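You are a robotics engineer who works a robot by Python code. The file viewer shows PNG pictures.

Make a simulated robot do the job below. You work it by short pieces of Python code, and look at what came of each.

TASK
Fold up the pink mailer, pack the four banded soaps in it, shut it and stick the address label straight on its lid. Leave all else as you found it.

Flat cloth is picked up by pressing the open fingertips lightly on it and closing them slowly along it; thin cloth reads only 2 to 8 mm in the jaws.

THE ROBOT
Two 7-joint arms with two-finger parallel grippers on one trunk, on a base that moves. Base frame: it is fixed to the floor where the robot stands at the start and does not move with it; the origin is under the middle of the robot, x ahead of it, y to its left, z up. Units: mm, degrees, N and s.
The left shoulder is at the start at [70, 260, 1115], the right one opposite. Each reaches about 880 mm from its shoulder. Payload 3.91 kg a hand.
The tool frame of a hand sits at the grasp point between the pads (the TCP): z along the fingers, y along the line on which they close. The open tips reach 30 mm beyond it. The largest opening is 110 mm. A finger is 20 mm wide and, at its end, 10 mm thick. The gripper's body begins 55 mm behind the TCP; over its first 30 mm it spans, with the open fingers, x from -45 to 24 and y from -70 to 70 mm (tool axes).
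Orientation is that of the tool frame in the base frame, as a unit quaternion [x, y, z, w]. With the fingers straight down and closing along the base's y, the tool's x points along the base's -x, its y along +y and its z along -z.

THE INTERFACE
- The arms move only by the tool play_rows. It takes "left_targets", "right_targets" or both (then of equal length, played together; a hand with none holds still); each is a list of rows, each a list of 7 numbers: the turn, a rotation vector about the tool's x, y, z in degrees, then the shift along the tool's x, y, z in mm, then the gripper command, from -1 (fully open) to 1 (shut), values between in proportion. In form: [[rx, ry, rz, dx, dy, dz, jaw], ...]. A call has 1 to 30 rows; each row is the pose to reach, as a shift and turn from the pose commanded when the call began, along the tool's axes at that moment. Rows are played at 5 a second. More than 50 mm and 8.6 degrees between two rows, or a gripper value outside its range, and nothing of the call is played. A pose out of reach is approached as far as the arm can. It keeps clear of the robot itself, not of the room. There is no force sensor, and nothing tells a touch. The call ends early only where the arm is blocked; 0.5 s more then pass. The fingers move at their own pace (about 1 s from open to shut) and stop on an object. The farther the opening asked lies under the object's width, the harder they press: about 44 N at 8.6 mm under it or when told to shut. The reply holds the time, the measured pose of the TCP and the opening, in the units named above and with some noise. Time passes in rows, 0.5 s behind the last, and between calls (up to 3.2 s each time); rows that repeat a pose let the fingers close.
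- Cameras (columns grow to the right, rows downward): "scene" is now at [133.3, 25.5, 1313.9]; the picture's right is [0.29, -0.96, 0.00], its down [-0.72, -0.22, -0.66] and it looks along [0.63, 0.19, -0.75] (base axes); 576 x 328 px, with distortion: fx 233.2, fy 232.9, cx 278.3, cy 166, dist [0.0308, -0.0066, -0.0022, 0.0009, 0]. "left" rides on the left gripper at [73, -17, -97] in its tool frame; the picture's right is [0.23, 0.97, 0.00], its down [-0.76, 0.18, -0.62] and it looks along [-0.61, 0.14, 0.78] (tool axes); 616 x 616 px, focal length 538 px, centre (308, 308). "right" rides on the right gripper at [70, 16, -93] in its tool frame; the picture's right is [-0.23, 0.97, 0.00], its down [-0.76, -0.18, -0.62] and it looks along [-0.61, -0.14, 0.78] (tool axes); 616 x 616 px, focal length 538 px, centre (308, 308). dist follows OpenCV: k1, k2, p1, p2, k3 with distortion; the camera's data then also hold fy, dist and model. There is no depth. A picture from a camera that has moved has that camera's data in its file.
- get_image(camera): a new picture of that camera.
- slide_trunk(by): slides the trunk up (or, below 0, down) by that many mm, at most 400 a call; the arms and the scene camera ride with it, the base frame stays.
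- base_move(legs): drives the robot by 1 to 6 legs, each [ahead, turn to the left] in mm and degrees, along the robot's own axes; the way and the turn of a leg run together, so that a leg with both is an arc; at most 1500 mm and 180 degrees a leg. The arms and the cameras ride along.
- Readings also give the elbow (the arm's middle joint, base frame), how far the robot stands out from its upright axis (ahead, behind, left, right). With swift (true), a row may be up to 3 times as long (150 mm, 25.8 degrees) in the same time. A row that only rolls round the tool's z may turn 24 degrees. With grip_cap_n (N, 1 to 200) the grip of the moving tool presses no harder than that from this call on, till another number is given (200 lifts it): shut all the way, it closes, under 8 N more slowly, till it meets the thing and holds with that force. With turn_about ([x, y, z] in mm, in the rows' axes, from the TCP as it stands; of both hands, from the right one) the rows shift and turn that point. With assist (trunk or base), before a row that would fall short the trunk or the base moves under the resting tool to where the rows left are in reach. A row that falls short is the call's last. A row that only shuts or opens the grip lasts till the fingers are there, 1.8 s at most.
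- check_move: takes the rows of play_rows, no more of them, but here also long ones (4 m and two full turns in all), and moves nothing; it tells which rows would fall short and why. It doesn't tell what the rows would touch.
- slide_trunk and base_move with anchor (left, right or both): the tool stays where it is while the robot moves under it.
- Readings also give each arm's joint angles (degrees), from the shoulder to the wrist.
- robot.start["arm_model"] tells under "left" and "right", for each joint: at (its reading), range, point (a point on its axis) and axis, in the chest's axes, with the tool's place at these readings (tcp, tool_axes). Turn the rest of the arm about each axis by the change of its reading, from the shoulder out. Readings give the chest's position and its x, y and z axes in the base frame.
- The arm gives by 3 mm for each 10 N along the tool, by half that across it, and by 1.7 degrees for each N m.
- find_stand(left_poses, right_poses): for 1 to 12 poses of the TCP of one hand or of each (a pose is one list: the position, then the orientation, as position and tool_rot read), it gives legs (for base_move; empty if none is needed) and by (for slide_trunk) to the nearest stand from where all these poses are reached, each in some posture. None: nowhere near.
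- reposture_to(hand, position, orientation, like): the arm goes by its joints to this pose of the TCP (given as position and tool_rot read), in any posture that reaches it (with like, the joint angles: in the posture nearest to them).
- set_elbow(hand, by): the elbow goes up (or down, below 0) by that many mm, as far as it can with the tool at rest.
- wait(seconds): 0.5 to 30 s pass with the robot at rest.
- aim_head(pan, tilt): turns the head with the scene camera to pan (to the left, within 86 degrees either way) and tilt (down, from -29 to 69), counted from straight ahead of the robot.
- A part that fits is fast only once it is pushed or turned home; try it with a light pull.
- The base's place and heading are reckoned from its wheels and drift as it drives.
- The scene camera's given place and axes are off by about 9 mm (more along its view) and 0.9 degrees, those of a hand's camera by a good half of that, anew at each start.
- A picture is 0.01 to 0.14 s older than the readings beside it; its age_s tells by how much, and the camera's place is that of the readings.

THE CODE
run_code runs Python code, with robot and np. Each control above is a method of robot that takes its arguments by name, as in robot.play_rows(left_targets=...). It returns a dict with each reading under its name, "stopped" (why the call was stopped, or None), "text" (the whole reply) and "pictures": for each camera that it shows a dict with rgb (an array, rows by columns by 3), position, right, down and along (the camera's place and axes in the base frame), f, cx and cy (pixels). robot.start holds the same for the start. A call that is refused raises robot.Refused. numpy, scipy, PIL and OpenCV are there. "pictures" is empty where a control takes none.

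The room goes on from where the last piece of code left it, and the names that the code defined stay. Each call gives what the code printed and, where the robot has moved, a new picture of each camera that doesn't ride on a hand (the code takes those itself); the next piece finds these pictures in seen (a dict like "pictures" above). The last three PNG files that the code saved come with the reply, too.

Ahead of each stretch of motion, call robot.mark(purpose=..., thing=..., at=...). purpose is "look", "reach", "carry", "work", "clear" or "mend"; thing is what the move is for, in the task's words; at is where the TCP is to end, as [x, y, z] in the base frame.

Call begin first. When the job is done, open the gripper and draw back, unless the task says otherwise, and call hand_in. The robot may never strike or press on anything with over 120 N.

Request:
begin()

```text
The code runs in /workdir/runs/start0.
time: 0.0
left_position: [552.8, 260.4, 1022.7]
left_tool_rot: [0.0, 1.0, 0.0, 0.0]
left_finger_gap: 109.7
left_joint angles: [122.2, 28.8, -112.6, 91.3, -83.6, 27.7, 148.5]
left_elbow: [369.2, 417.3, 1286.4]
right_position: [316.4, 10.2, 1176.0]
right_tool_rot: [0.001, 1.0, 0.0, 0.0]
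right_finger_gap: 110.1
right_joint angles: [139.6, 1.5, -79.3, 105.7, -83.6, 50.4, -157.8]
right_elbow: [310.6, -238.5, 1410.9]
trunk travel left (down, up): [-625.0, 315.0]
robot x, y, heading: [-2.8, -2.6, 0.0]
stands out: [606.0, 284.0, 497.0, 323.0]
chest position: [1.5, 0.7, 1115.0]
chest axes: [[1.0, 0.0, -0.0002], [0.0, 1.0, -0.0001], [0.0002, 0.0001, 1.0]]
head pan, tilt: [17.0, 48.5]
at 0 s; pictures: scene
```

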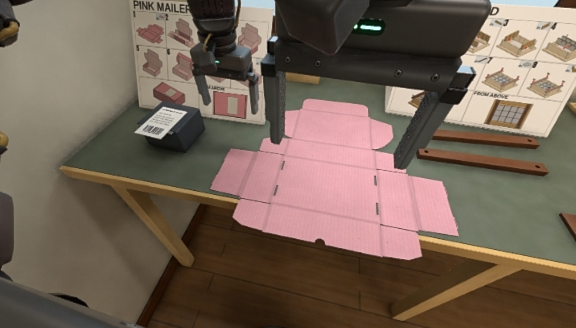

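```python
from PIL import Image
import json
print({k:(v if k not in('pictures',) else None) for k,v in robot.start.items()})
def save(p,name,scale=1):
    im=Image.fromarray(p['rgb'])
    if scale!=1: im=im.resize((int(im.width*scale),int(im.height*scale)),Image.LANCZOS)
    im.save(name)
P={}
for c in ['scene','left','right']:
    r=robot.get_image(camera=c)
    P[c]=r['pictures'][c]
    print(c,{k:v for k,v in P[c].items() if k!='rgb'})
save(P['scene'],'s.png',3); save(P['left'],'l.png',1.5); save(P['right'],'r.png',1.5)
```

```text
{'stopped': None, 'text': 'time: 0.0\nleft_position: [552.8, 260.4, 1022.7]\nleft_tool_rot: [0.0, 1.0, 0.0, 0.0]\nleft_finger_gap: 109.7\nleft_joint angles: [122.2, 28.8, -112.6, 91.3, -83.6, 27.7, 148.5]\nleft_elbow: [369.2, 417.3, 1286.4]\nright_position: [316.4, 10.2, 1176.0]\nright_tool_rot: [0.001, 1.0, 0.0, 0.0]\nright_finger_gap: 110.1\nright_joint angles: [139.6, 1.5, -79.3, 105.7, -83.6, 50.4, -157.8]\nright_elbow: [310.6, -238.5, 1410.9]\ntrunk travel left (down, up): [-625.0, 315.0]\nrobot x, y, heading: [-2.8, -2.6, 0.0]\nstands out: [606.0, 284.0, 497.0, 323.0]\nchest position: [1.5, 0.7, 1115.0]\nchest axes: [[1.0, 0.0, -0.0002], [0.0, 1.0, -0.0001], [0.0002, 0.0001, 1.0]]\nhead pan, tilt: [17.0, 48.5]', 'time': 0.0, 'left_position': [552.8, 260.4, 1022.7], 'left_tool_rot': [0.0, 1.0, 0.0, 0.0], 'left_finger_gap': 109.7, 'left_joint angles': [122.2, 28.8, -112.6, 91.3, -83.6, 27.7, 148.5], 'left_elbow': [369.2, 417.3, 1286.4], 'right_position': [316.4, 10.2, 1176.0], 'right_tool_rot': [0.001, 1.0, 0.0, 0.0], 'right_finger_gap': 110.1, 'right_joint angles': [139.6, 1.5, -79.3, 105.7, -83.6, 50.4, -157.8], 'right_elbow': [310.6, -238.5, 1410.9], 'trunk travel left (down, up)': [-625.0, 315.0], 'robot x, y, heading': [-2.8, -2.6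, 0.0], 'stands out': [606.0, 284.0, 497.0, 323.0], 'chest position': [1.5, 0.7, 1115.0], 'chest axes': [[1.0, 0.0, -0.0002], [0.0, 1.0, -0.0001], [0.0002, 0.0001, 1.0]], 'head pan, tilt': [17.0, 48.5], 'pictures': None, 'arm_model': {'left': {'at': [122.22, 28.82, -112.57, 91.33, -83.65, 27.72, 148.47], 'range': [[-66.0, 170.0], [-23.0, 147.0], [-147.0, 147.0], [2.0, 144.0], [-84.0, 84.0], [-115.0, 115.0], [-172.0, 172.0]], 'point': [[69.8, 187.7, 0.1], [69.8, 260.0, 0.1], [154.0, 314.7, 53.2], [368.3, 417.3, 174.3], [522.5, 241.3, 165.9], [553.3, 260.2, 97.3], [553.2, 260.2, 42.3]], 'axis': [[0.0, -1.0, -0.0001], [-0.5334, -0.0001, 0.8459], [-0.7411, -0.4819, -0.4674], [0.336, 0.3364, -0.8797], [-0.7545, -0.463, -0.4652], [-0.5232, 0.8522, 0.0003], [0.0001, -0.0003, 1.0]], 'slides': [False, False, False, False, False, False, False], 'tcp': [553.2, 260.3, -92.7], 'tool_axes': [[-1.0, -0.0002, 0.0001], [-0.0002, 1.0, 0.0003], [-0.0001, 0.0003, -1.0]]}, 'right': {'at': [139.58, 1.52, -79.27, 105.68, -83.65, 50.4, -157.82], 'range': [[-66.0, 170.0], [-23.0, 147.0], [-147.0, 147.0], [2.0, 144.0], [-84.0, 84.0], [-115.0, 115.0], [-172.0, 172.0]], 'point': [[69.8, -187.9, 0.1], [69.8, -260.3, 0.1], [143.4, -263.3, 86.5], [311.2, -239.9, 292.4], [260.9, -11.4, 300.0], [316.2, 11.2, 250.6], [316.3, 11.2, 195.6]], 'axis': [[0.0, -1.0, -0.0001], [0.7614, 0.0001, -0.6483], [0.648, -0.0266, 0.7612], [-0.7513, -0.1863, 0.6331], [0.5901, 0.2398, 0.7709], [-0.3767, 0.9263, 0.0002], [0.0003, 0.0003, -1.0]], 'slides': [False, False, False, False, False, False, False], 'tcp': [316.3, 11.2, 60.6], 'tool_axes': [[-1.0, 0.0009, -0.0003], [0.0009, 1.0, 0.0003], [0.0003, 0.0003, -1.0]]}}}
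scene {'position': array([ 133.3,   25.5, 1313.9]), 'right': array([ 2.928e-01, -9.562e-01,  1.000e-04]), 'down': array([-0.7161, -0.2193, -0.6626]), 'along': array([ 0.6336,  0.1939, -0.7489]), 'f': 233.2, 'cx': 278.3, 'cy': 166.0, 'fy': 232.9, 'dist': array([ 0.0308, -0.0066, -0.0022,  0.0009,  0.    ]), 'model': 'radial', 'age_s': 0.04}
left {'position': array([ 481.7,  243. , 1119.8]), 'right': array([-0.2278,  0.9737,  0.0016]), 'down': array([0.7621, 0.1773, 0.6226]), 'along': array([ 0.606 ,  0.143 , -0.7825]), 'f': 537.6, 'cx': 308.0, 'cy': 308.0, 'age_s': 0.015}
right {'position': array([ 246.3,   26.7, 1268.3]), 'right': array([ 2.288e-01,  9.734e-01, -3.000e-04]), 'down': array([ 0.7615, -0.1788,  0.6229]), 'along': array([ 0.6064, -0.1428, -0.7823]), 'f': 537.6, 'cx': 308.0, 'cy': 308.0, 'age_s': 0.043}
at 0 s; pictures: s.png, l.png, r.png
```

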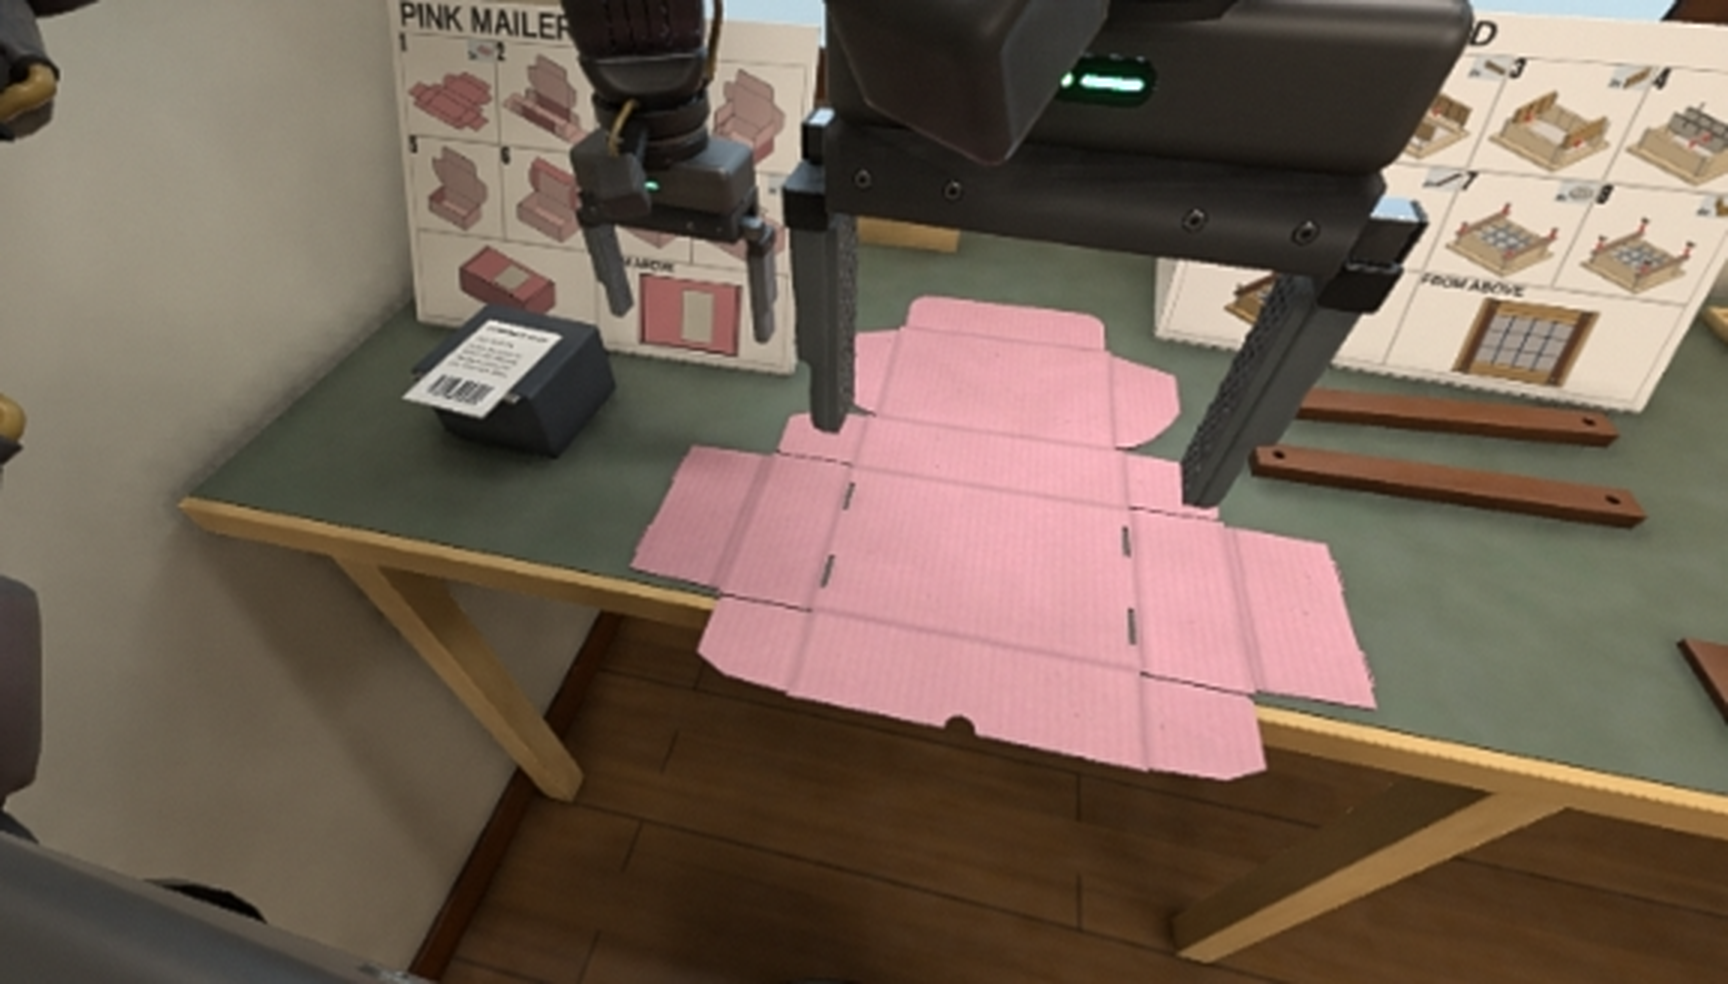

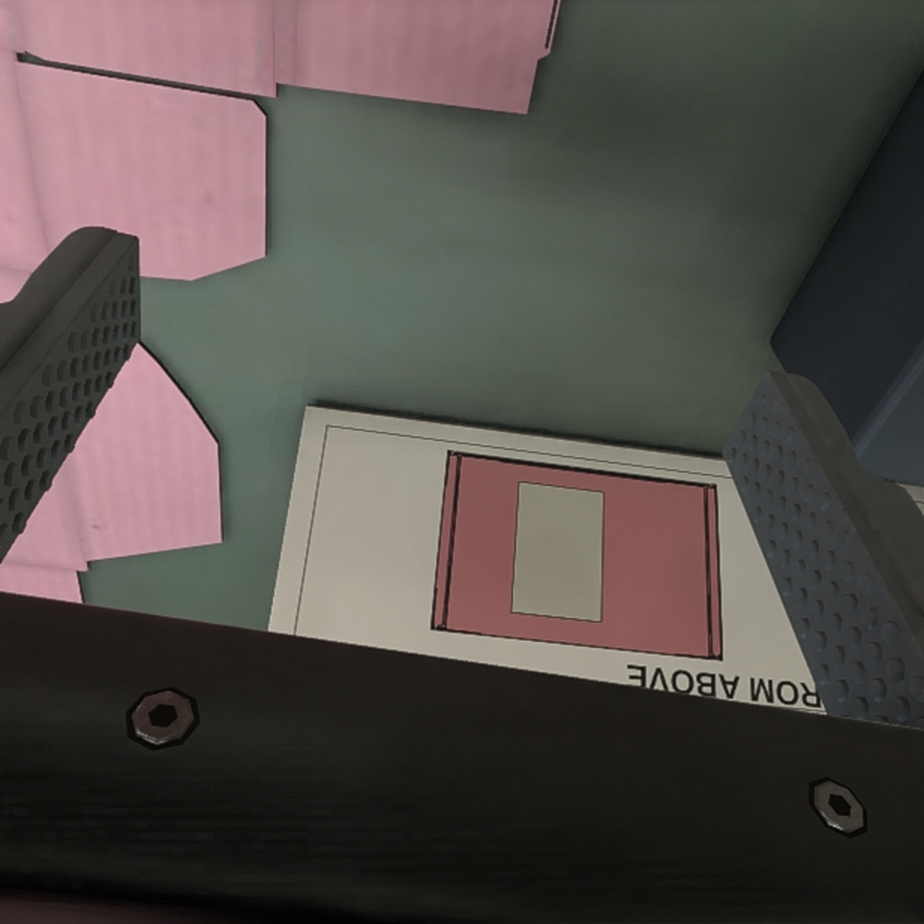

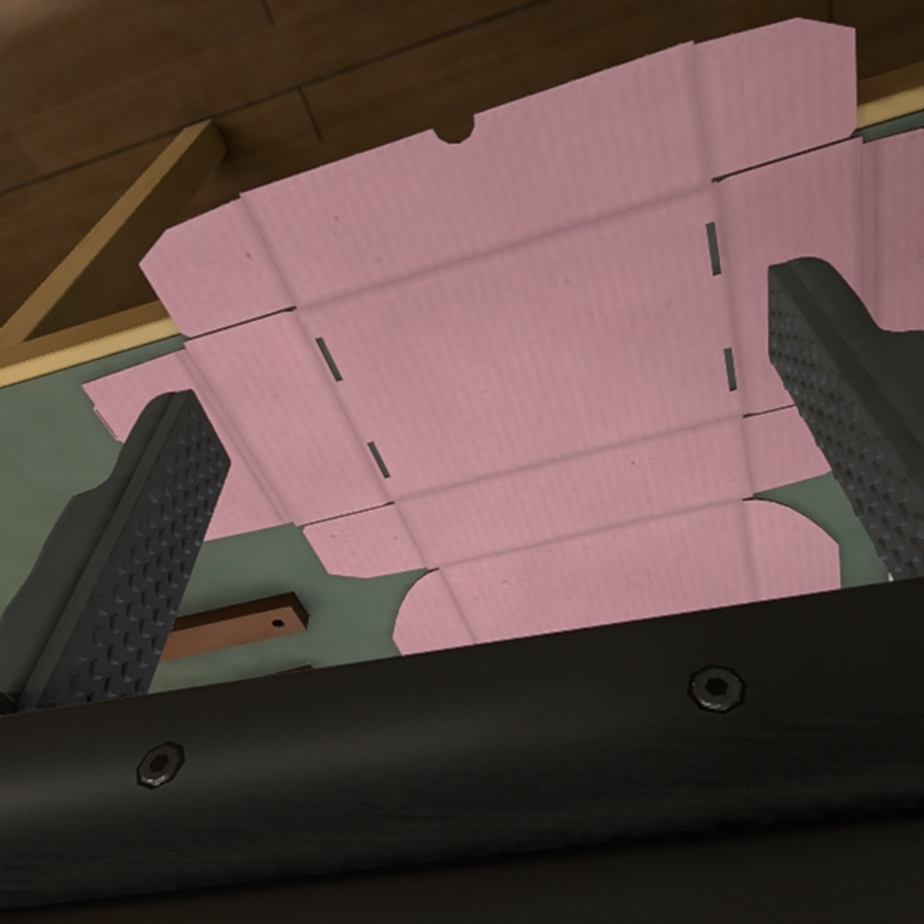

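```python
import cv2
from scipy.spatial.transform import Rotation as Rot
np.set_printoptions(precision=1,suppress=True,linewidth=160)
def Rcam(p): 
    M=np.array([p['right'],p['down'],p['along']],float).T
    u,s,vt=np.linalg.svd(M); return u@vt
def Kof(p): return np.array([[p['f'],0,p['cx']],[0,p.get('fy',p['f']),p['cy']],[0,0,1.]])
def ray(p,u,v):
    d=p.get('dist',None)
    n=cv2.undistortPoints(np.array([[[u,v]]],float),Kof(p),None if d is None else np.array(d,float))[0,0]
    w=Rcam(p)@np.array([n[0],n[1],1.]); return np.array(p['position'],float),w/np.linalg.norm(w)
def onz(p,u,v,z):
    o,d=ray(p,u,v); return o+d*(z-o[2])/d[2]
def onplane(p,u,v,p0,n):
    o,d=ray(p,u,v); n=np.array(n,float); return o+d*((np.array(p0)-o)@n)/(d@n)
def proj(p,X):
    X=np.atleast_2d(np.array(X,float)); c=(X-np.array(p['position']))@Rcam(p)
    d=p.get('dist',None)
    uv,_=cv2.projectPoints(c,np.zeros(3),np.zeros(3),Kof(p),None if d is None else np.array(d,float))
    return uv[:,0,:]
def tri(obs):
    A=np.zeros((3,3));b=np.zeros(3);rs=[]
    for p,u,v in obs:
        o,d=ray(p,u,v);M=np.eye(3)-np.outer(d,d);A+=M;b+=M@o;rs.append((o,M))
    X=np.linalg.solve(A,b);return X,[round(float(np.linalg.norm(M@(X-o))),1) for o,M in rs]
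from PIL import ImageDraw
def crop(p,box,name,scale=4,grid=20,marks=None):
    x0,y0,x1,y1=box
    im=Image.fromarray(p['rgb']).crop(box).resize((int((x1-x0)*scale),int((y1-y0)*scale)),Image.BICUBIC)
    d=ImageDraw.Draw(im)
    if grid:
        for x in range((x0//grid+1)*grid,x1,grid):
            X=(x-x0+.5)*scale; d.line([(X,0),(X,8)],fill=(255,255,0)); d.text((X+2,8),str(x),fill=(255,255,0))
        for y in range((y0//grid+1)*grid,y1,grid):
            Y=(y-y0+.5)*scale; d.line([(0,Y),(8,Y)],fill=(255,255,0)); d.text((10,Y-4),str(y),fill=(255,255,0))
    if marks is not None:
        for u,v in marks:
            X=(u-x0+.5)*scale;Y=(v-y0+.5)*scale; d.line([(X-5,Y),(X+5,Y)],fill=(0,255,255)); d.line([(X,Y-5),(X,Y+5)],fill=(0,255,255))
    im.save(name)
P0=dict(P)
def s3(u,v): return (u+.5)/3-.5,(v+.5)/3-.5
def s15(u,v): return (u+.5)/1.5-.5,(v+.5)/1.5-.5
pairs={'slotFR_c':((1131,627),(329,359)),'slotBR':((1126,541),(379,459)),'slotFL':((827,571),(713,248)),'slotBL':((849,496),(730,369)),
'baseFR':((1141,674),(296,308)),'baseFL':((811,609),(712,181)),'baseBR':((1130,508),(394,503)),'baseBL':((853,464),(744,416)),'notch':((959,716),(454,143)),
'earFRtip':((1266,769),(140,264)),'earFLtip':((698,652),(856,28))}
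for k,(a,b) in pairs.items():
    print(k,tri([(P['scene'],*s3(*a)),(P['right'],*s15(*b))]))
print('BL innerwall', tri([(P['scene'],*s3(693,447)),(P['left'],*s15(527,113))]))
print('BL base', tri([(P['right'],*s15(744,416)),(P['left'],*s15(18,56))]))
crop(P['scene'],(120,0,290,135),'a.png',8)
crop(P['scene'],(200,80,470,270),'b.png',6)
```

```text
slotFR_c (array([ 492. , -117.9,  816.9]), [2.4, 2.4])
slotBR (array([ 563.6, -104.8,  837.7]), [1.5, 1.5])
slotFL (array([478.9, 133.9, 805.1]), [5.7, 5.7])
slotBL (array([564.6, 139.4, 811.8]), [5.1, 5.1])
baseFR (array([ 456.9, -129.1,  807.3]), [2.3, 2.3])
baseFL (array([437.9, 135.3, 803.8]), [5.7, 5.7])
baseBR (array([ 610.3, -108.7,  830.5]), [1.2, 1.2])
baseBL (array([601.4, 146.2, 817.5]), [5.0, 5.0])
notch (array([379.8,  -3.2, 809.3]), [6.8, 6.8])
earFRtip (array([ 411. , -217.9,  797. ]), [1.1, 1.1])
earFLtip (array([380.3, 217.8, 784.7]), [5.2, 5.2])
BL innerwall (array([541.8, 283. , 861.6]), [5.5, 5.5])
BL base (array([563.5, 129.7, 863.5]), [0.7, 0.7])
at 0 s; pictures: a.png, b.png
```

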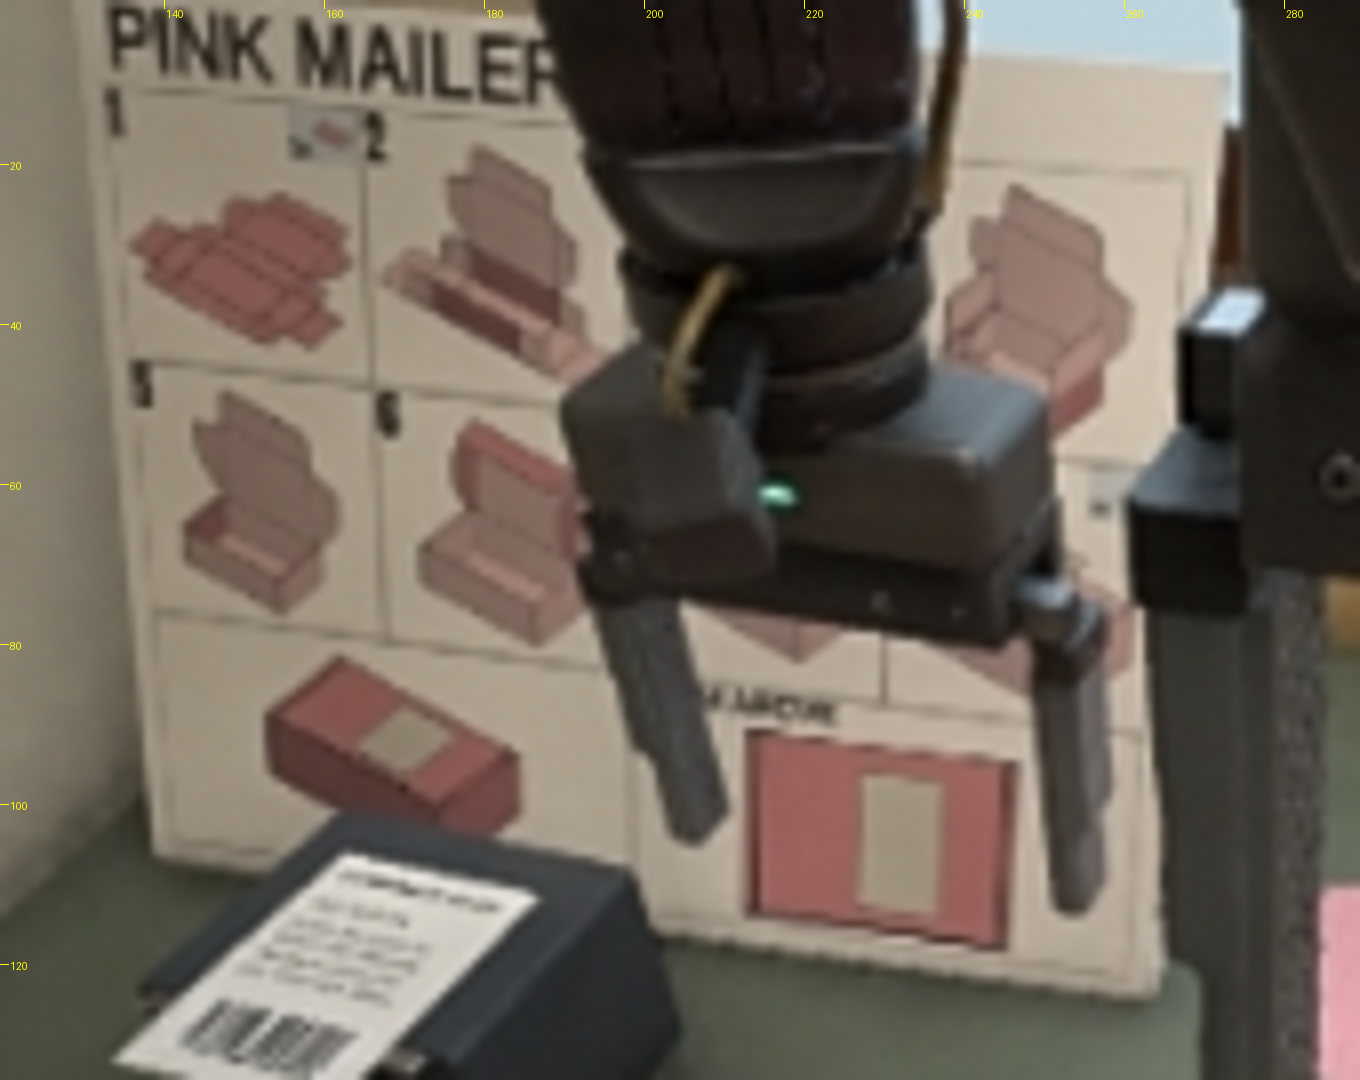

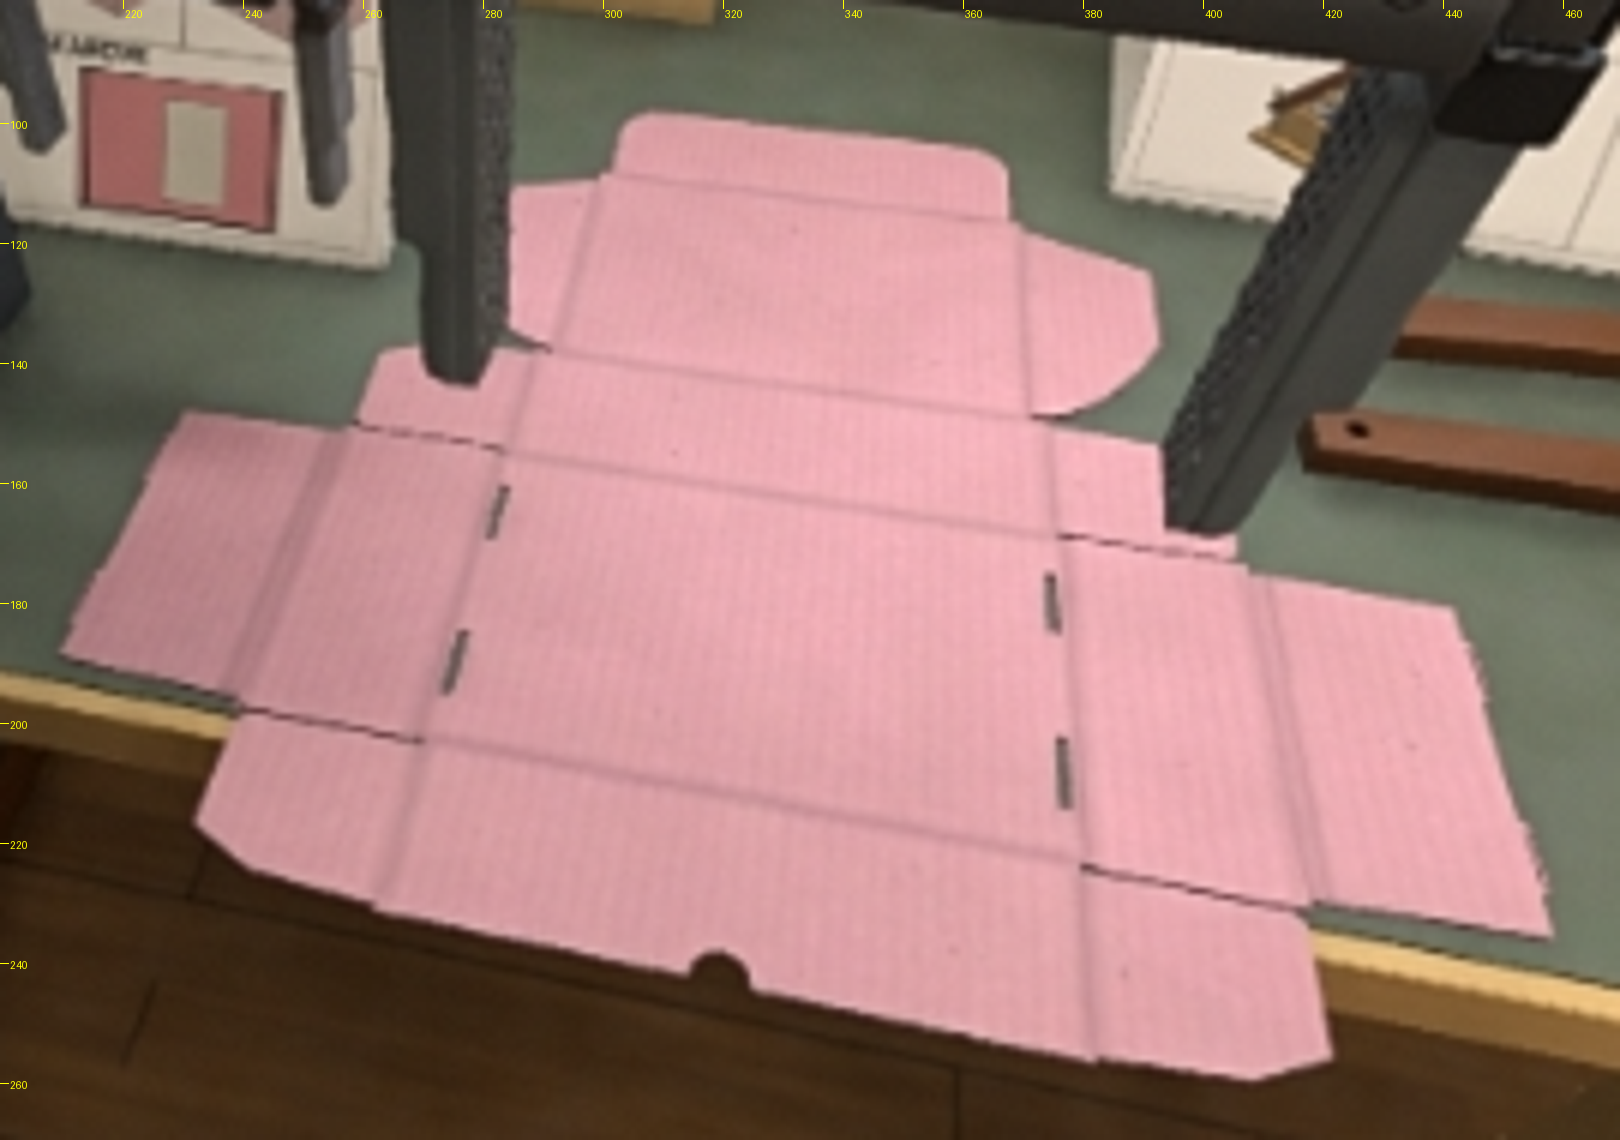

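```python
for k,(a,b) in pairs.items():
    print(k,onz(P['scene'],*s3(*a),862),onz(P['right'],*s15(*b),862))
Lp={'BLinner_corner':(527,113),'tab':(550,45),'BLouter_top':(275,95),'inner_root':(293,86),'earBLtip1':(266,115),'earBLtip2':(266,256),'earBL3':(192,280),'baseBL':(18,56),'dust1':(220,441),'dust2':(222,542),'lidcorner':(88,566),'sheet_corner':(306,406)}
for k,a in Lp.items(): print(k,onz(P['left'],*s15(*a),862))
# top view mosaics
def topview(p,z,xr=(350,950),yr=(-400,520),s=1.6):
    xs=np.arange(xr[1],xr[0],-1/s); ys=np.arange(yr[1],yr[0],-1/s)
    Y,X=np.meshgrid(ys,xs); pts=np.stack([X.ravel(),Y.ravel(),np.full(X.size,z)],1)
    c=(pts-np.array(p['position']))@Rcam(p)
    x=c[:,0]/c[:,2];y=c[:,1]/c[:,2]
    d=p.get('dist',None)
    if d is not None:
        r2=x*x+y*y;k=1+d[0]*r2+d[1]*r2*r2
        x,y=x*k+2*d[2]*x*y+d[3]*(r2+2*x*x),y*k+d[2]*(r2+2*y*y)+2*d[3]*x*y
    u=x*p['f']+p['cx'];v=y*p.get('fy',p['f'])+p['cy']
    u[c[:,2]<=0]=-10
    im=cv2.remap(p['rgb'],u.reshape(X.shape).astype(np.float32),v.reshape(X.shape).astype(np.float32),cv2.INTER_CUBIC)
    im=Image.fromarray(im);dr=ImageDraw.Draw(im,'RGBA')
    st=50 if (xr[1]-xr[0])>250 else 20
    for x in range(int(np.ceil(xr[0]/st)*st),xr[1],st):
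        dr.line([(0,(xr[1]-x)*s),(im.width,(xr[1]-x)*s)],fill=(255,255,0,60));dr.text((2,(xr[1]-x)*s),str(x),fill=(255,255,0))
    for y in range(int(np.ceil(yr[0]/st)*st),yr[1],st):
        dr.line([((yr[1]-y)*s,0),((yr[1]-y)*s,im.height)],fill=(255,255,0,60));dr.text(((yr[1]-y)*s+2,2),str(y),fill=(255,255,0))
    return im
topview(P['scene'],862).save('a.png');topview(P['right'],862).save('b.png');topview(P['left'],862).save('c.png')
```

```text
slotFR_c [ 458.3 -102.7  862. ] [ 468.3 -105.6  862. ]
slotBR [540.8 -96.8 862. ] [546.4 -98.9 862. ]
slotFL [440.8 127.  862. ] [450.  115.6 862. ]
slotBL [522.3 132.7 862. ] [528.9 122.3 862. ]
baseFR [ 420.9 -110.3  862. ] [ 432.7 -112.7  862. ]
baseFL [403.6 127.9 862. ] [413.6 116.6 862. ]
baseBR [578.5 -98.8 862. ] [ 584.8 -100.   862. ]
baseBL [560.5 140.1 862. ] [565.5 129.8 862. ]
notch [352.5   5.7 862. ] [365.8  -5.7 862. ]
earFRtip [ 375.5 -186.2  862. ] [ 388.7 -185.2  862. ]
earFLtip [345.2 194.4 862. ] [358.2 182.6 862. ]
BLinner_corner [544.8 278.4 862. ]
tab [525.3 279.7 862. ]
BLouter_top [557.1 203.4 862. ]
inner_root [553.3 208.4 862. ]
earBLtip1 [563.4 201.2 862. ]
earBLtip2 [609.3 204.9 862. ]
earBL3 [624.1 180.7 862. ]
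baseBL [563.4 129.6 862. ]
dust1 [692.7 193.3 862. ]
dust2 [749.4 196.7 862. ]
lidcorner [778.6 138.1 862. ]
sheet_corner [668.  224.9 862. ]
at 0 s; pictures: a.png, b.png, c.png
```

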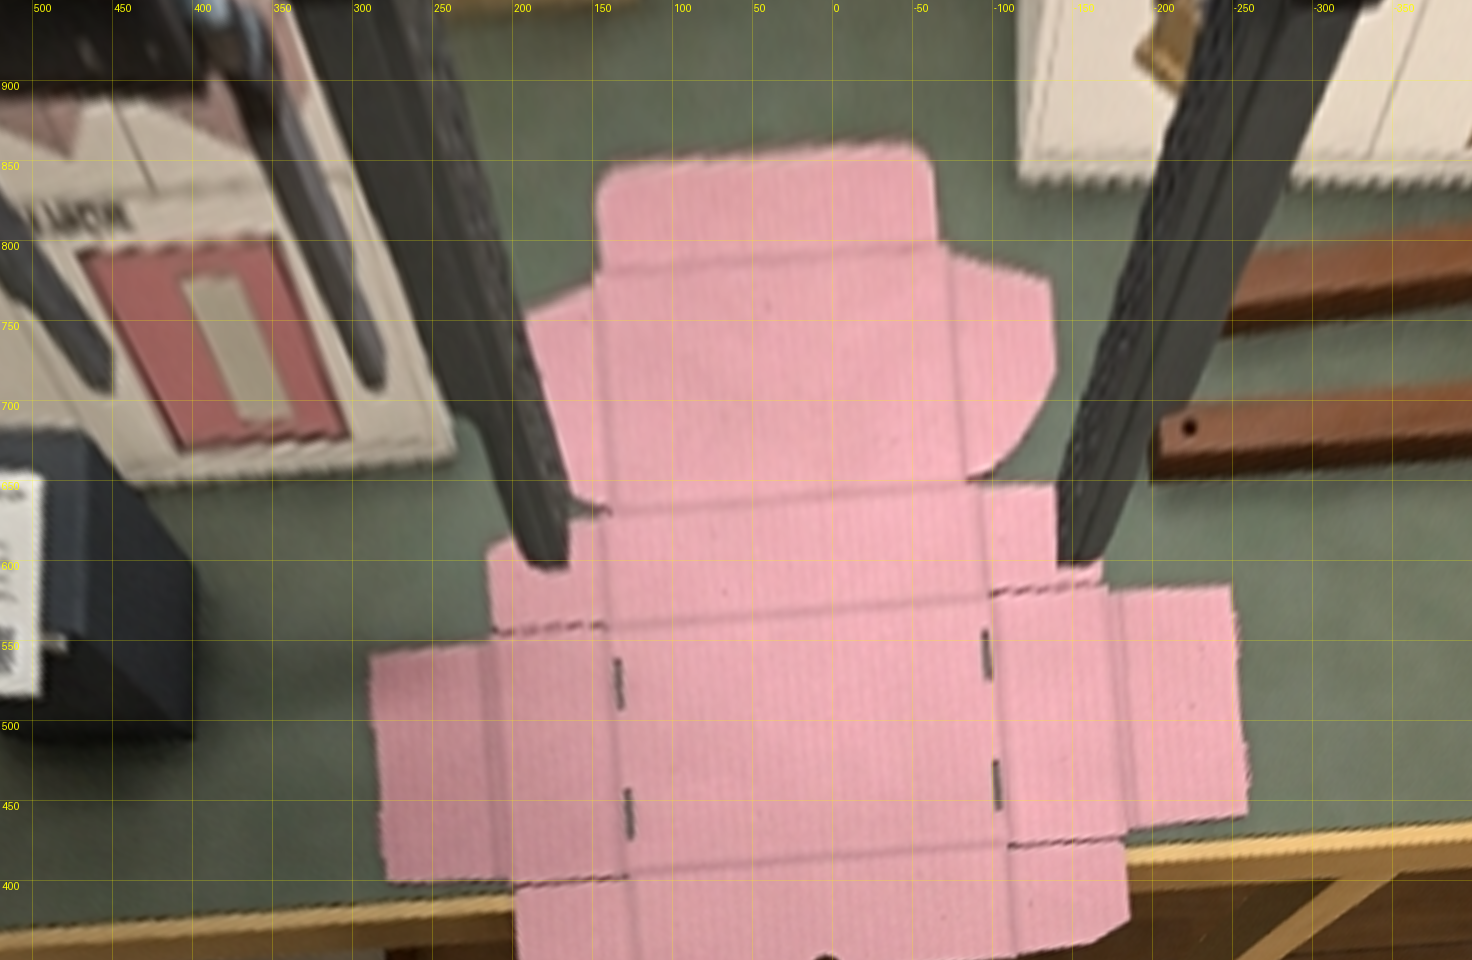

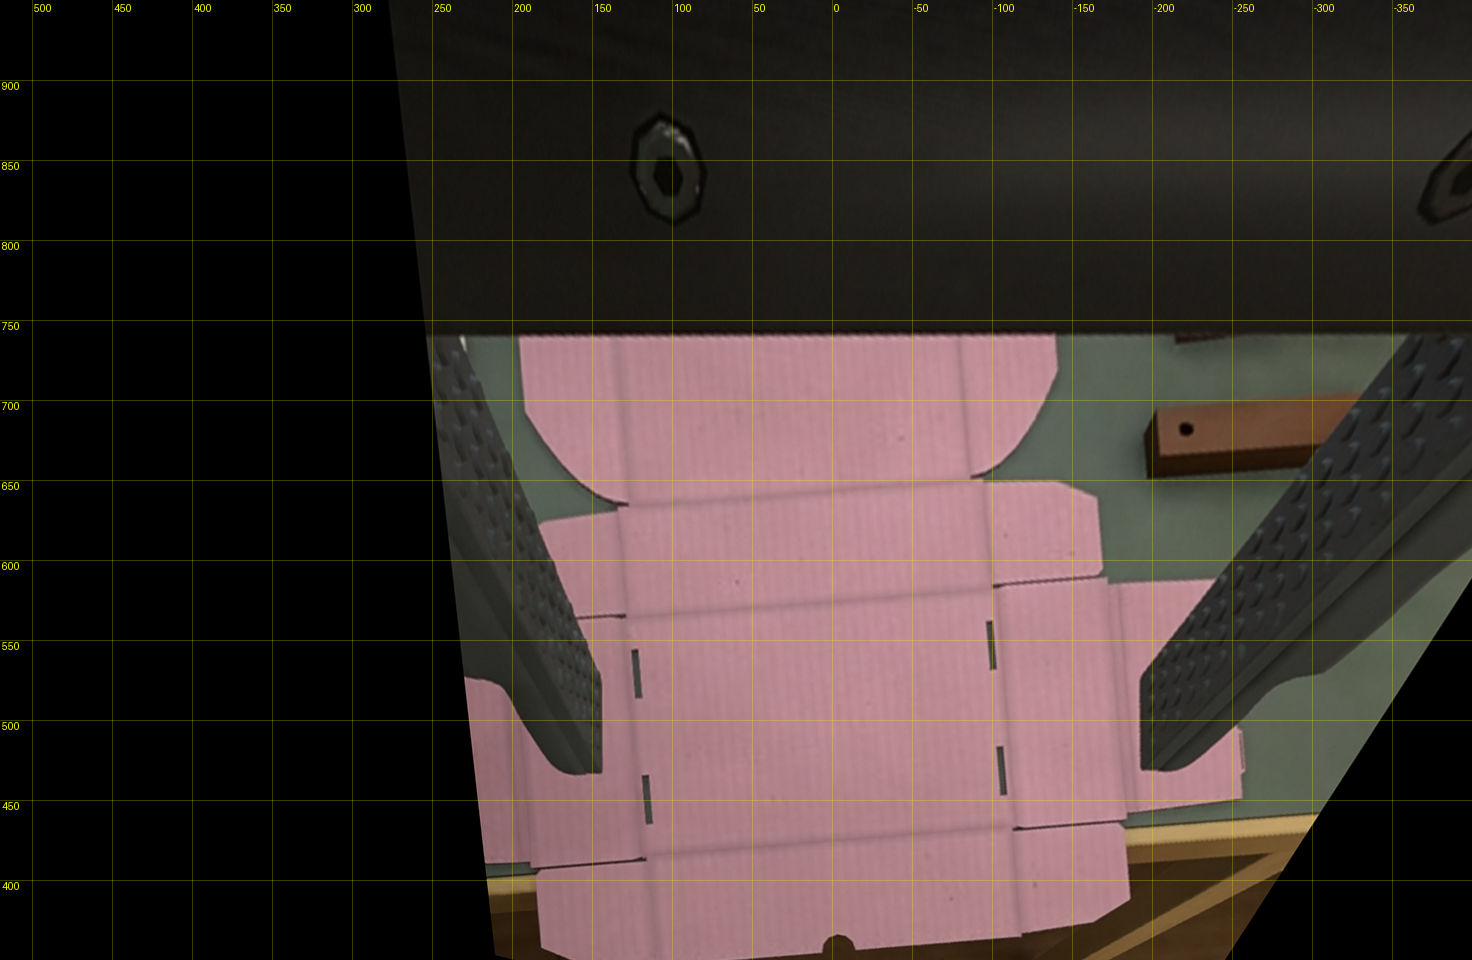

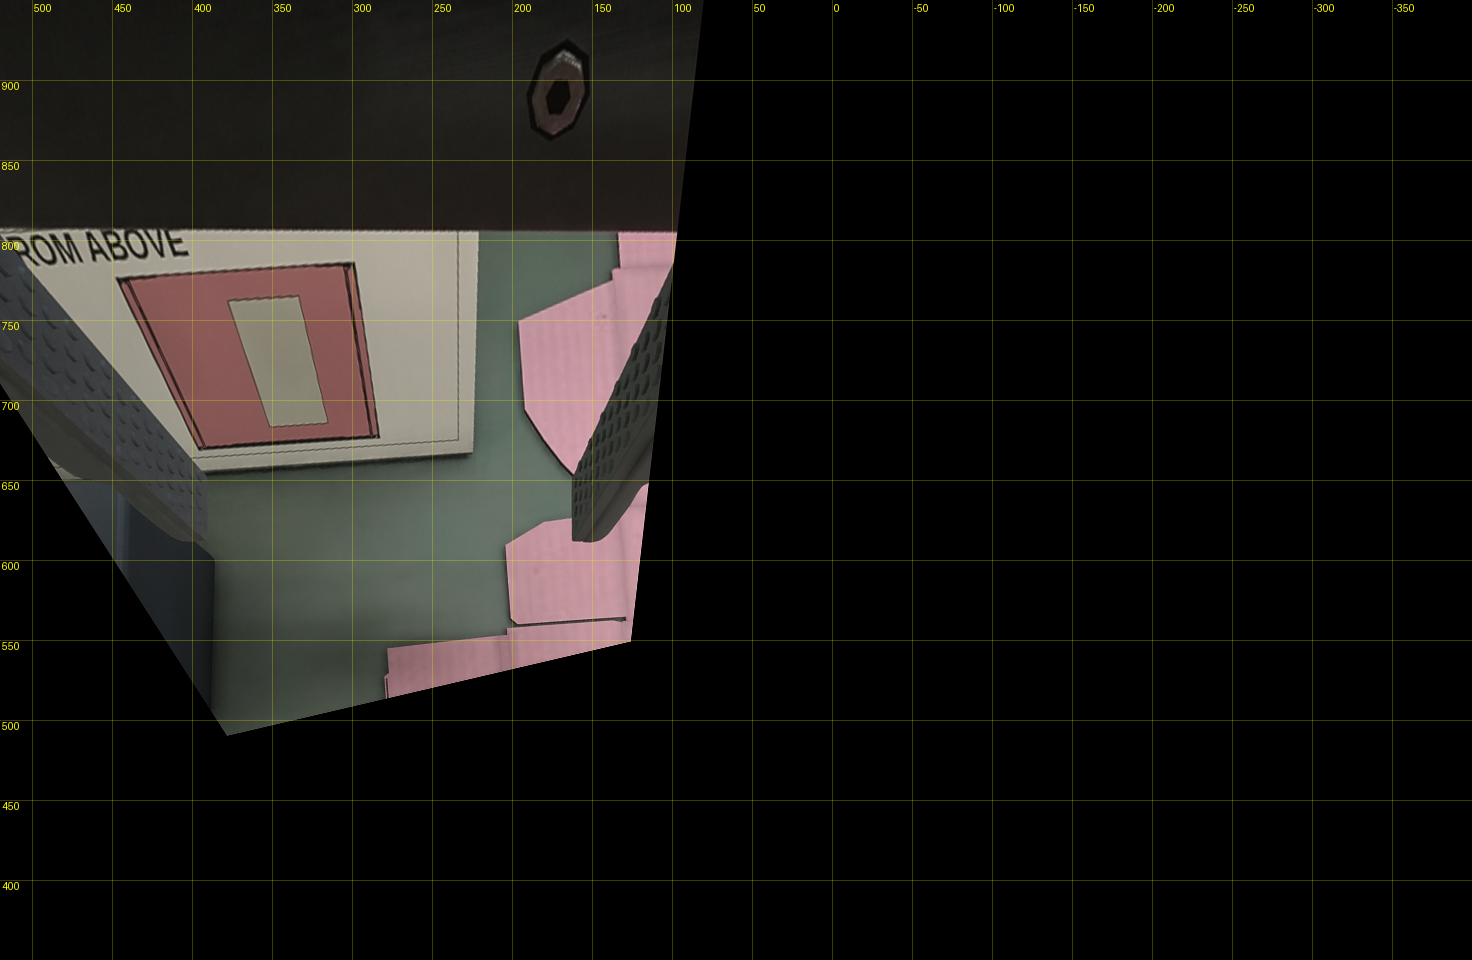

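```python
from scipy.optimize import least_squares
from scipy.spatial.transform import Slerp
AM=robot.start['arm_model']
def fk(h,q,full=False):
    m=AM[h];R=np.eye(3);t=np.zeros(3);pts=[]
    for i in range(7):
        a=np.array(m['axis'][i]);a=a/np.linalg.norm(a);p=np.array(m['point'][i])
        pts.append(R@p+t)
        Ri=Rot.from_rotvec(a*np.radians(q[i]-m['at'][i])).as_matrix()
        t=R@(p-Ri@p)+t;R=R@Ri
    P_=R@np.array(m['tcp'])+t;RR=R@np.array(m['tool_axes']).T
    return (P_,RR,np.array(pts)) if full else (P_,RR)
def ik(h,pos,R,chest,q0,wmid=0.02):
    rg=np.array(AM[h]['range']);lo,hi=rg[:,0]+1,rg[:,1]-1;mid=(lo+hi)/2
    tp=np.array(pos)-np.array(chest);q0=np.clip(q0,lo+.01,hi-.01)
    def f(q):
        p,r=fk(h,q);return np.r_[p-tp,Rot.from_matrix(r@R.T).as_rotvec()*300,wmid*100*((q-mid)/(hi-lo)*2)**3]
    s=least_squares(f,q0,bounds=(lo,hi));e=f(s.x)
    return s.x,round(np.linalg.norm(e[:3]),1),round(np.degrees(np.linalg.norm(e[3:6])/300),1)
def unit(v): v=np.array(v,float);return v/np.linalg.norm(v)
def Rzx(z,x):
    z=unit(z);x=np.array(x,float);x=unit(x-z*(x@z));return np.array([x,np.cross(z,x),z]).T
def Rzy(z,y):
    z=unit(z);y=np.array(y,float);y=unit(y-z*(y@z));return np.array([np.cross(y,z),y,z]).T
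def Rax(a,deg): return Rot.from_rotvec(unit(a)*np.radians(deg)).as_matrix()
RD=Rzx([0,0,-1],[-1,0,0])
ST=robot.start
for dz in [0,100,200,300]:
    ch=[1.5,0.7,1115+dz];print('dz',dz)
    for nm,h,p,R in [('hold','left',[500,60,890],RD),('front45','right',[350,-70,860],Rzx([1,0,-1],[1,0,1])),('front45b','right',[350,-70,860],Rzx([1,0,-1],[-1,0,-1])),('down front','right',[400,-150,900],RD),
        ('side','right',[510,-260,880],Rzx([0,1,-1],[-1,0,0])),('back ear','right',[620,-180,892],RD),('lid end','right',[860,-20,892],RD),('behind','right',[650,-100,890],Rzx([-.3,1,-.7],[-1,0,0]))]:
        print('  ',nm,*ik(h,p,R,ch,ST[h+'_joint angles']))
```

```text
dz 0
   hold [100.1   8.4 -98.   91.8 -83.   11.5 171. ] 14.7 2.9
   front45 [ 169.   -22.    -2.6  143.   -19.    92.4 -171. ] 487.9 18.8
   front45b [ 114.6  -22.  -122.8  143.   -83.   -29.5 -103.3] 39.2 7.3
   down front [ 117.8   19.8 -116.8  130.8  -60.7    9.4 -162.7] 0.0 0.0
   side [  67.8   50.1  -47.6  134.6  -83.     2.  -171. ] 112.3 21.1
   back ear [ 123.3    4.3 -146.    94.9  -35.6   24.2 -171. ] 53.1 12.1
   lid end [ 105.3   -9.9 -146.    43.2  -26.3   42.5 -171. ] 119.9 25.8
   behind [  94.6   15.7 -146.    50.7   39.2   64.5 -158.7] 0.0 0.0
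dz 100
   hold [ 86.    8.5 -96.2  90.2 -83.   -3.4 171. ] 4.5 0.9
   front45 [ 169.   -22.   -15.1  143.   -22.9   82.3 -171. ] 533.0 33.6
   front45b [  96.   -22.  -138.4  132.3  -83.   -46.1 -106.9] 41.2 9.3
   down front [ 103.1   17.8 -121.2  126.1  -60.7   -5.1 -166.5] 0.0 0.0
   side [ 108.7   33.4 -146.   101.1   -5.3   22.8 -171. ] 96.5 26.3
   back ear [ 111.6    3.2 -146.    91.7  -36.8   14.7 -171. ] 55.9 13.2
   lid end [  97.3  -10.3 -146.    42.1  -26.5   35.  -171. ] 129.4 26.9
   behind [  74.4    9.3 -140.1   22.    51.4   74.6 -150.7] 0.0 0.0
dz 200
   hold [  80.3    5.9 -108.7   83.4  -69.4   -7.3  167.8] 0.0 0.0
   front45 [ 169.   -22.   -35.   143.   -29.2   65.9 -171. ] 551.6 57.1
   front45b [  77.9  -22.  -146.   113.9  -83.   -54.2 -114.5] 32.2 7.9
   down front [  98.3    8.  -141.8  116.9  -40.   -12.6 -171. ] 0.1 0.0
   side [  52.8   21.6 -146.     3.    83.    68.8 -139.2] 50.8 8.2
   back ear [  99.7    1.7 -146.    85.5  -37.7    7.1 -171. ] 64.2 15.5
   lid end [  88.9  -10.5 -146.    39.4  -25.9   28.5 -171. ] 146.7 28.8
   behind [  63.5    5.  -134.    10.2   33.6   77.8 -171. ] 15.6 1.9
dz 300
   hold [ 63.    4.4 -97.3  64.7 -69.6 -20.2 148.4] 0.0 0.0
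   front45 [  86.5  -22.  -146.   143.   -83.   -42.2 -171. ] 192.6 105.7
   front45b [  43.2    5.9 -113.6   95.8  -75.5  -94.2 -171. ] 0.1 0.0
   down front [  85.7    2.6 -146.   104.7  -37.8  -17.3 -171. ] 13.6 3.5
   side [  45.1   19.6 -146.     3.    65.6   61.8 -160. ] 23.6 5.0
   back ear [  87.8    0.1 -146.    76.5  -37.7    1.4 -171. ] 78.5 18.9
   lid end [  80.5  -10.5 -146.    35.4  -24.3   23.1 -171. ] 172.9 31.3
   behind [  57.2    4.6 -141.    10.1   36.9   66.7 -171. ] 53.7 6.8
at 0 s; pictures: none, as the robot has not moved
```

```python
def rod(a,th):
    K=np.array([[0,-a[2],a[1]],[a[2],0,-a[0]],[-a[1],a[0],0]]);return np.eye(3)+np.sin(th)*K+(1-np.cos(th))*K@K
AX={h:np.array([unit(a) for a in AM[h]['axis']]) for h in AM};PT={h:np.array(AM[h]['point']) for h in AM}
def fkj(h,q):
    m=AM[h];R=np.eye(3);t=np.zeros(3);pts=[];axs=[]
    for i in range(7):
        a=AX[h][i];p=PT[h][i];pts.append(R@p+t);axs.append(R@a)
        Ri=rod(a,np.radians(q[i]-m['at'][i]));t=R@(p-Ri@p)+t;R=R@Ri
    return R@np.array(m['tcp'])+t,R@np.array(m['tool_axes']).T,np.array(pts),np.array(axs)
def ik(h,pos,R,chest,q0,wmid=2.,wq=0.):
    rg=np.array(AM[h]['range']);lo,hi=rg[:,0]+1,rg[:,1]-1;mid=(lo+hi)/2;hf=(hi-lo)/2
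    tp=np.array(pos,float)-np.array(chest);q0=np.clip(q0,lo+.01,hi-.01)
    def f(q):
        p,r,_,_=fkj(h,q);return np.r_[p-tp,Rot.from_matrix(r@R.T).as_rotvec()*300,wmid*((q-mid)/hf)**3,wq*(q-q0)]
    def J(q):
        p,r,pts,axs=fkj(h,q);k=np.pi/180
        return np.vstack([np.cross(axs,p-pts).T*k,axs.T*300*k,np.diag(wmid*3*((q-mid)/hf)**2/hf),wq*np.eye(7)])
    s=least_squares(f,q0,jac=J,bounds=(lo,hi),max_nfev=80);e=f(s.x)
    return s.x,round(float(np.linalg.norm(e[:3])),1),round(float(np.degrees(np.linalg.norm(e[3:6])/300)),1)
def margin(h,q):
    rg=np.array(AM[h]['range']);return float(np.min(np.minimum(q-rg[:,0],rg[:,1]-q)))
def ikm(h,pos,R,chest):
    best=None
    for q7 in (-120,0,120):
        for s in ([60,30,-40,90,-30,0],[90,20,-100,100,-60,10],[20,30,0,90,0,0]):
            q,e,a=ik(h,pos,R,chest,np.r_[s,q7]);sc=e+a*5-0.05*margin(h,q)
            if best is None or sc<best[0]:best=(sc,q,e,a)
    return best[1:]
RF=Rzx([0,0,-1],[1,0,0])
for dz in [0,150,280]:
    ch=[1.5,0.7,1115+dz];print('dz',dz)
    for nm,h,p,R in [('hold RD','left',[500,60,890],RD),('hold RF','left',[500,60,890],RF),('hold camL','left',[500,60,890],Rzx([0,0,-1],[0,1,0])),('hold tiltL','left',[500,60,890],Rzx([0,-.6,-1],[0,1,0])),
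        ('front45','right',[350,-70,860],Rzx([1,0,-1],[1,0,1])),('front45diag','right',[350,-70,860],Rzx([.7,.7,-1],[0,0,1])),('down front RF','right',[400,-150,900],RF),('down front camR','right',[400,-150,900],Rzx([0,0,-1],[0,-1,0])),('down front camL','right',[400,-150,900],Rzx([0,0,-1],[0,1,0])),
        ('side camup','right',[510,-260,880],Rzx([0,1,-1],[0,0,1])),('side camfwd','right',[510,-260,880],Rzx([0,1,-1],[1,0,0])),('back ear RF','right',[620,-180,892],RF),('lid end RF','right',[860,-20,892],RF),('behind','right',[650,-100,890],Rzx([-.3,1,-.7],[0,0,1]))]:
        q,e,a=ikm(h,p,R,ch);print('  ',nm,q,e,a,'elbow',fkj(h,q)[2][3]+ch)
```

```text
dz 0
   hold RD [ 120.4    0.9 -130.2  102.1  -45.8   22.3 -171. ] 0.0 0.0 elbow [ 408.1  243.  1289.6]
   hold RF [ 113.1    5.4 -117.7  100.4  -61.1   18.2    4. ] 0.0 0.0 elbow [ 426.   269.  1250.5]
   hold camL [ 112.9    5.5 -117.4  100.4  -61.4   18.1   94. ] 0.0 0.0 elbow [ 426.3  269.4 1249.7]
   hold tiltL [ 95.7  28.9 -98.2 108.7 -52.5   7.9  82.6] 0.0 0.0 elbow [ 416.1  417.  1145.2]
   front45 [  -4.   -22.   -15.   143.   -78.7 -114.  -109.1] 38.1 2.2 elbow [  77.2 -110.3  766.1]
   front45diag [ 109.1    7.8 -146.   143.    -3.6  -60.5  -47.3] 42.5 2.1 elbow [ 436.2 -293.7 1214. ]
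   down front RF [ 117.7   19.9 -116.6  130.8  -61.     9.4   17.3] 0.0 0.0 elbow [ 401.2 -362.2 1272.4]
   down front camR [ 117.7   19.9 -116.6  130.8  -61.     9.4  107.3] 0.0 0.0 elbow [ 401.3 -362.1 1272.3]
   down front camL [ 117.7   19.9 -116.6  130.8  -61.     9.4  -72.8] 0.0 0.0 elbow [ 401.2 -362.2 1272.4]
   side camup [  88.1   58.6  -95.1  102.9  -49.6   28.4 -127.5] 0.0 0.0 elbow [ 294.7 -566.4 1105. ]
   side camfwd [ 86.   58.6 -91.6 102.8 -51.7  27.9 -38.2] 0.0 0.0 elbow [ 294.3 -566.4 1098.4]
   back ear RF [ 110.    12.7 -125.2   75.6  -64.7   26.3  -27.3] 0.0 0.0 elbow [ 429.5 -318.  1226.5]
   lid end RF [  82.3  -16.7   -2.3   10.4   -0.1  -81.7 -163. ] 96.9 11.4 elbow [ 434.1 -149.4 1097.3]
   behind [  92.6   19.5 -117.1   54.3  -25.8   65.  -127.2] 0.0 0.0 elbow [ 437.4 -360.  1117.6]
dz 150
   hold RD [  83.9    7.4 -103.5   88.4  -75.6   -5.6  171. ] 0.0 0.0 elbow [ 447.6  279.2 1217.7]
   hold RF [  92.     4.5 -117.7   91.   -62.5    1.5   -3.7] 0.0 0.0 elbow [ 451.   263.1 1263.9]
   hold camL [  91.8    4.6 -117.4   90.9  -62.7    1.4   86.2] 0.0 0.0 elbow [ 451.   263.5 1263.2]
   hold tiltL [ 74.   27.3 -94.7  97.9 -50.9  -3.5  64.8] 0.0 0.0 elbow [ 407.4  407.1 1166. ]
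   front45 [  30.9   20.5  -83.7  128.2  -36.7 -110.1  -61.1] 0.0 0.0 elbow [ 261.6 -363.   953.3]
   front45diag [  12.2   34.2  -57.1  132.3  -24.3  -63.2 -128.2] 0.0 0.0 elbow [ 157.2 -450.4  948.3]
   down front RF [  94.4   18.1 -120.8  121.6  -62.3  -11.2    9.5] 0.0 0.0 elbow [ 439.3 -351.9 1277.7]
   down front camR [  94.3   18.1 -120.6  121.5  -62.5  -11.2   99.5] 0.0 0.0 elbow [ 439.3 -352.1 1277.2]
   down front camL [  94.5   18.1 -120.8  121.5  -62.3  -11.1  -80.5] 0.0 0.0 elbow [ 439.4 -351.8 1277.9]
   side camup [  70.8   52.7  -97.8   90.2  -39.6   24.8 -140.7] 0.0 0.0 elbow [ 309.7 -541.8 1177.7]
   side camfwd [ 64.4  52.6 -86.4  89.2 -47.4  22.6 -54.3] 0.0 0.0 elbow [ 301.8 -541.2 1156.9]
   back ear RF [  90.1   12.4 -118.3   65.1  -64.    11.6  -34.6] 0.0 0.0 elbow [ 446.8 -314.1 1251.2]
   lid end RF [  71.1  -16.    -5.4   10.4   -0.1  -69.8 -163. ] 114.7 12.5 elbow [ 424.5 -152.3 1176.6]
   behind [  75.3   10.2 -126.7   30.9   -4.3   72.3 -121.6] 0.0 0.0 elbow [ 431.  -302.3 1151.5]
dz 280
   hold RD [  66.8    4.8 -100.9   69.2  -69.6  -17.   153.5] 0.0 0.0 elbow [ 418.1  262.2 1240.4]
   hold RF [  71.4    3.5 -110.9   71.2  -63.4  -10.7  -21.3] 0.0 0.0 elbow [ 427.6  254.6 1263.9]
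   hold camL [  71.4    3.5 -110.7   71.2  -63.5  -10.8   68.6] 0.0 0.0 elbow [ 427.4  254.8 1263.5]
   hold tiltL [ 55.9  22.6 -87.2  78.5 -48.3  -6.7  43.3] 0.0 0.0 elbow [ 371.3  377.7 1193.9]
   front45 [  46.    11.1 -115.9  104.1  -46.4  -95.4  -18.3] 0.0 0.0 elbow [ 332.9 -304.8 1123.7]
   front45diag [  26.8   34.9  -97.1  109.4   18.8  -43.3 -139.5] 0.0 0.0 elbow [ 215.7 -451.  1100.8]
   down front RF [  72.6   19.5 -116.1  103.7  -62.2  -23.2   -7.7] 0.0 0.0 elbow [ 416.5 -359.6 1272.7]
   down front camR [  72.5   19.5 -115.9  103.7  -62.4  -23.3   82.2] 0.0 0.0 elbow [ 416.2 -359.8 1272.1]
   down front camL [  72.9   19.4 -116.5  103.7  -61.9  -23.1  -97.6] 0.0 0.0 elbow [ 417.2 -358.9 1274.1]
   side camup [  62.1   41.9 -109.5   70.   -23.5   31.6 -145.6] 0.0 0.0 elbow [ 332.6 -490.4 1244.9]
   side camfwd [ 51.9  41.7 -84.9  66.2 -44.3  26.2 -70.1] 0.0 0.0 elbow [ 311.4 -488.2 1210.1]
   back ear RF [  46.6    2.7  -14.3   38.   -61.8  -76.2 -110.9] 0.0 0.0 elbow [ 366.7 -269.8 1156.8]
   lid end RF [  61.9  -15.    -7.9   10.4   -0.1  -58.9 -163. ] 149.1 14.4 elbow [ 407.3 -157.5 1250.8]
   behind [  60.1    3.  -127.    10.5   -0.    73.6 -125.5] 36.1 4.3 elbow [ 390.7 -254.6 1190. ]
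at 0 s; pictures: none, as the robot has not moved
```

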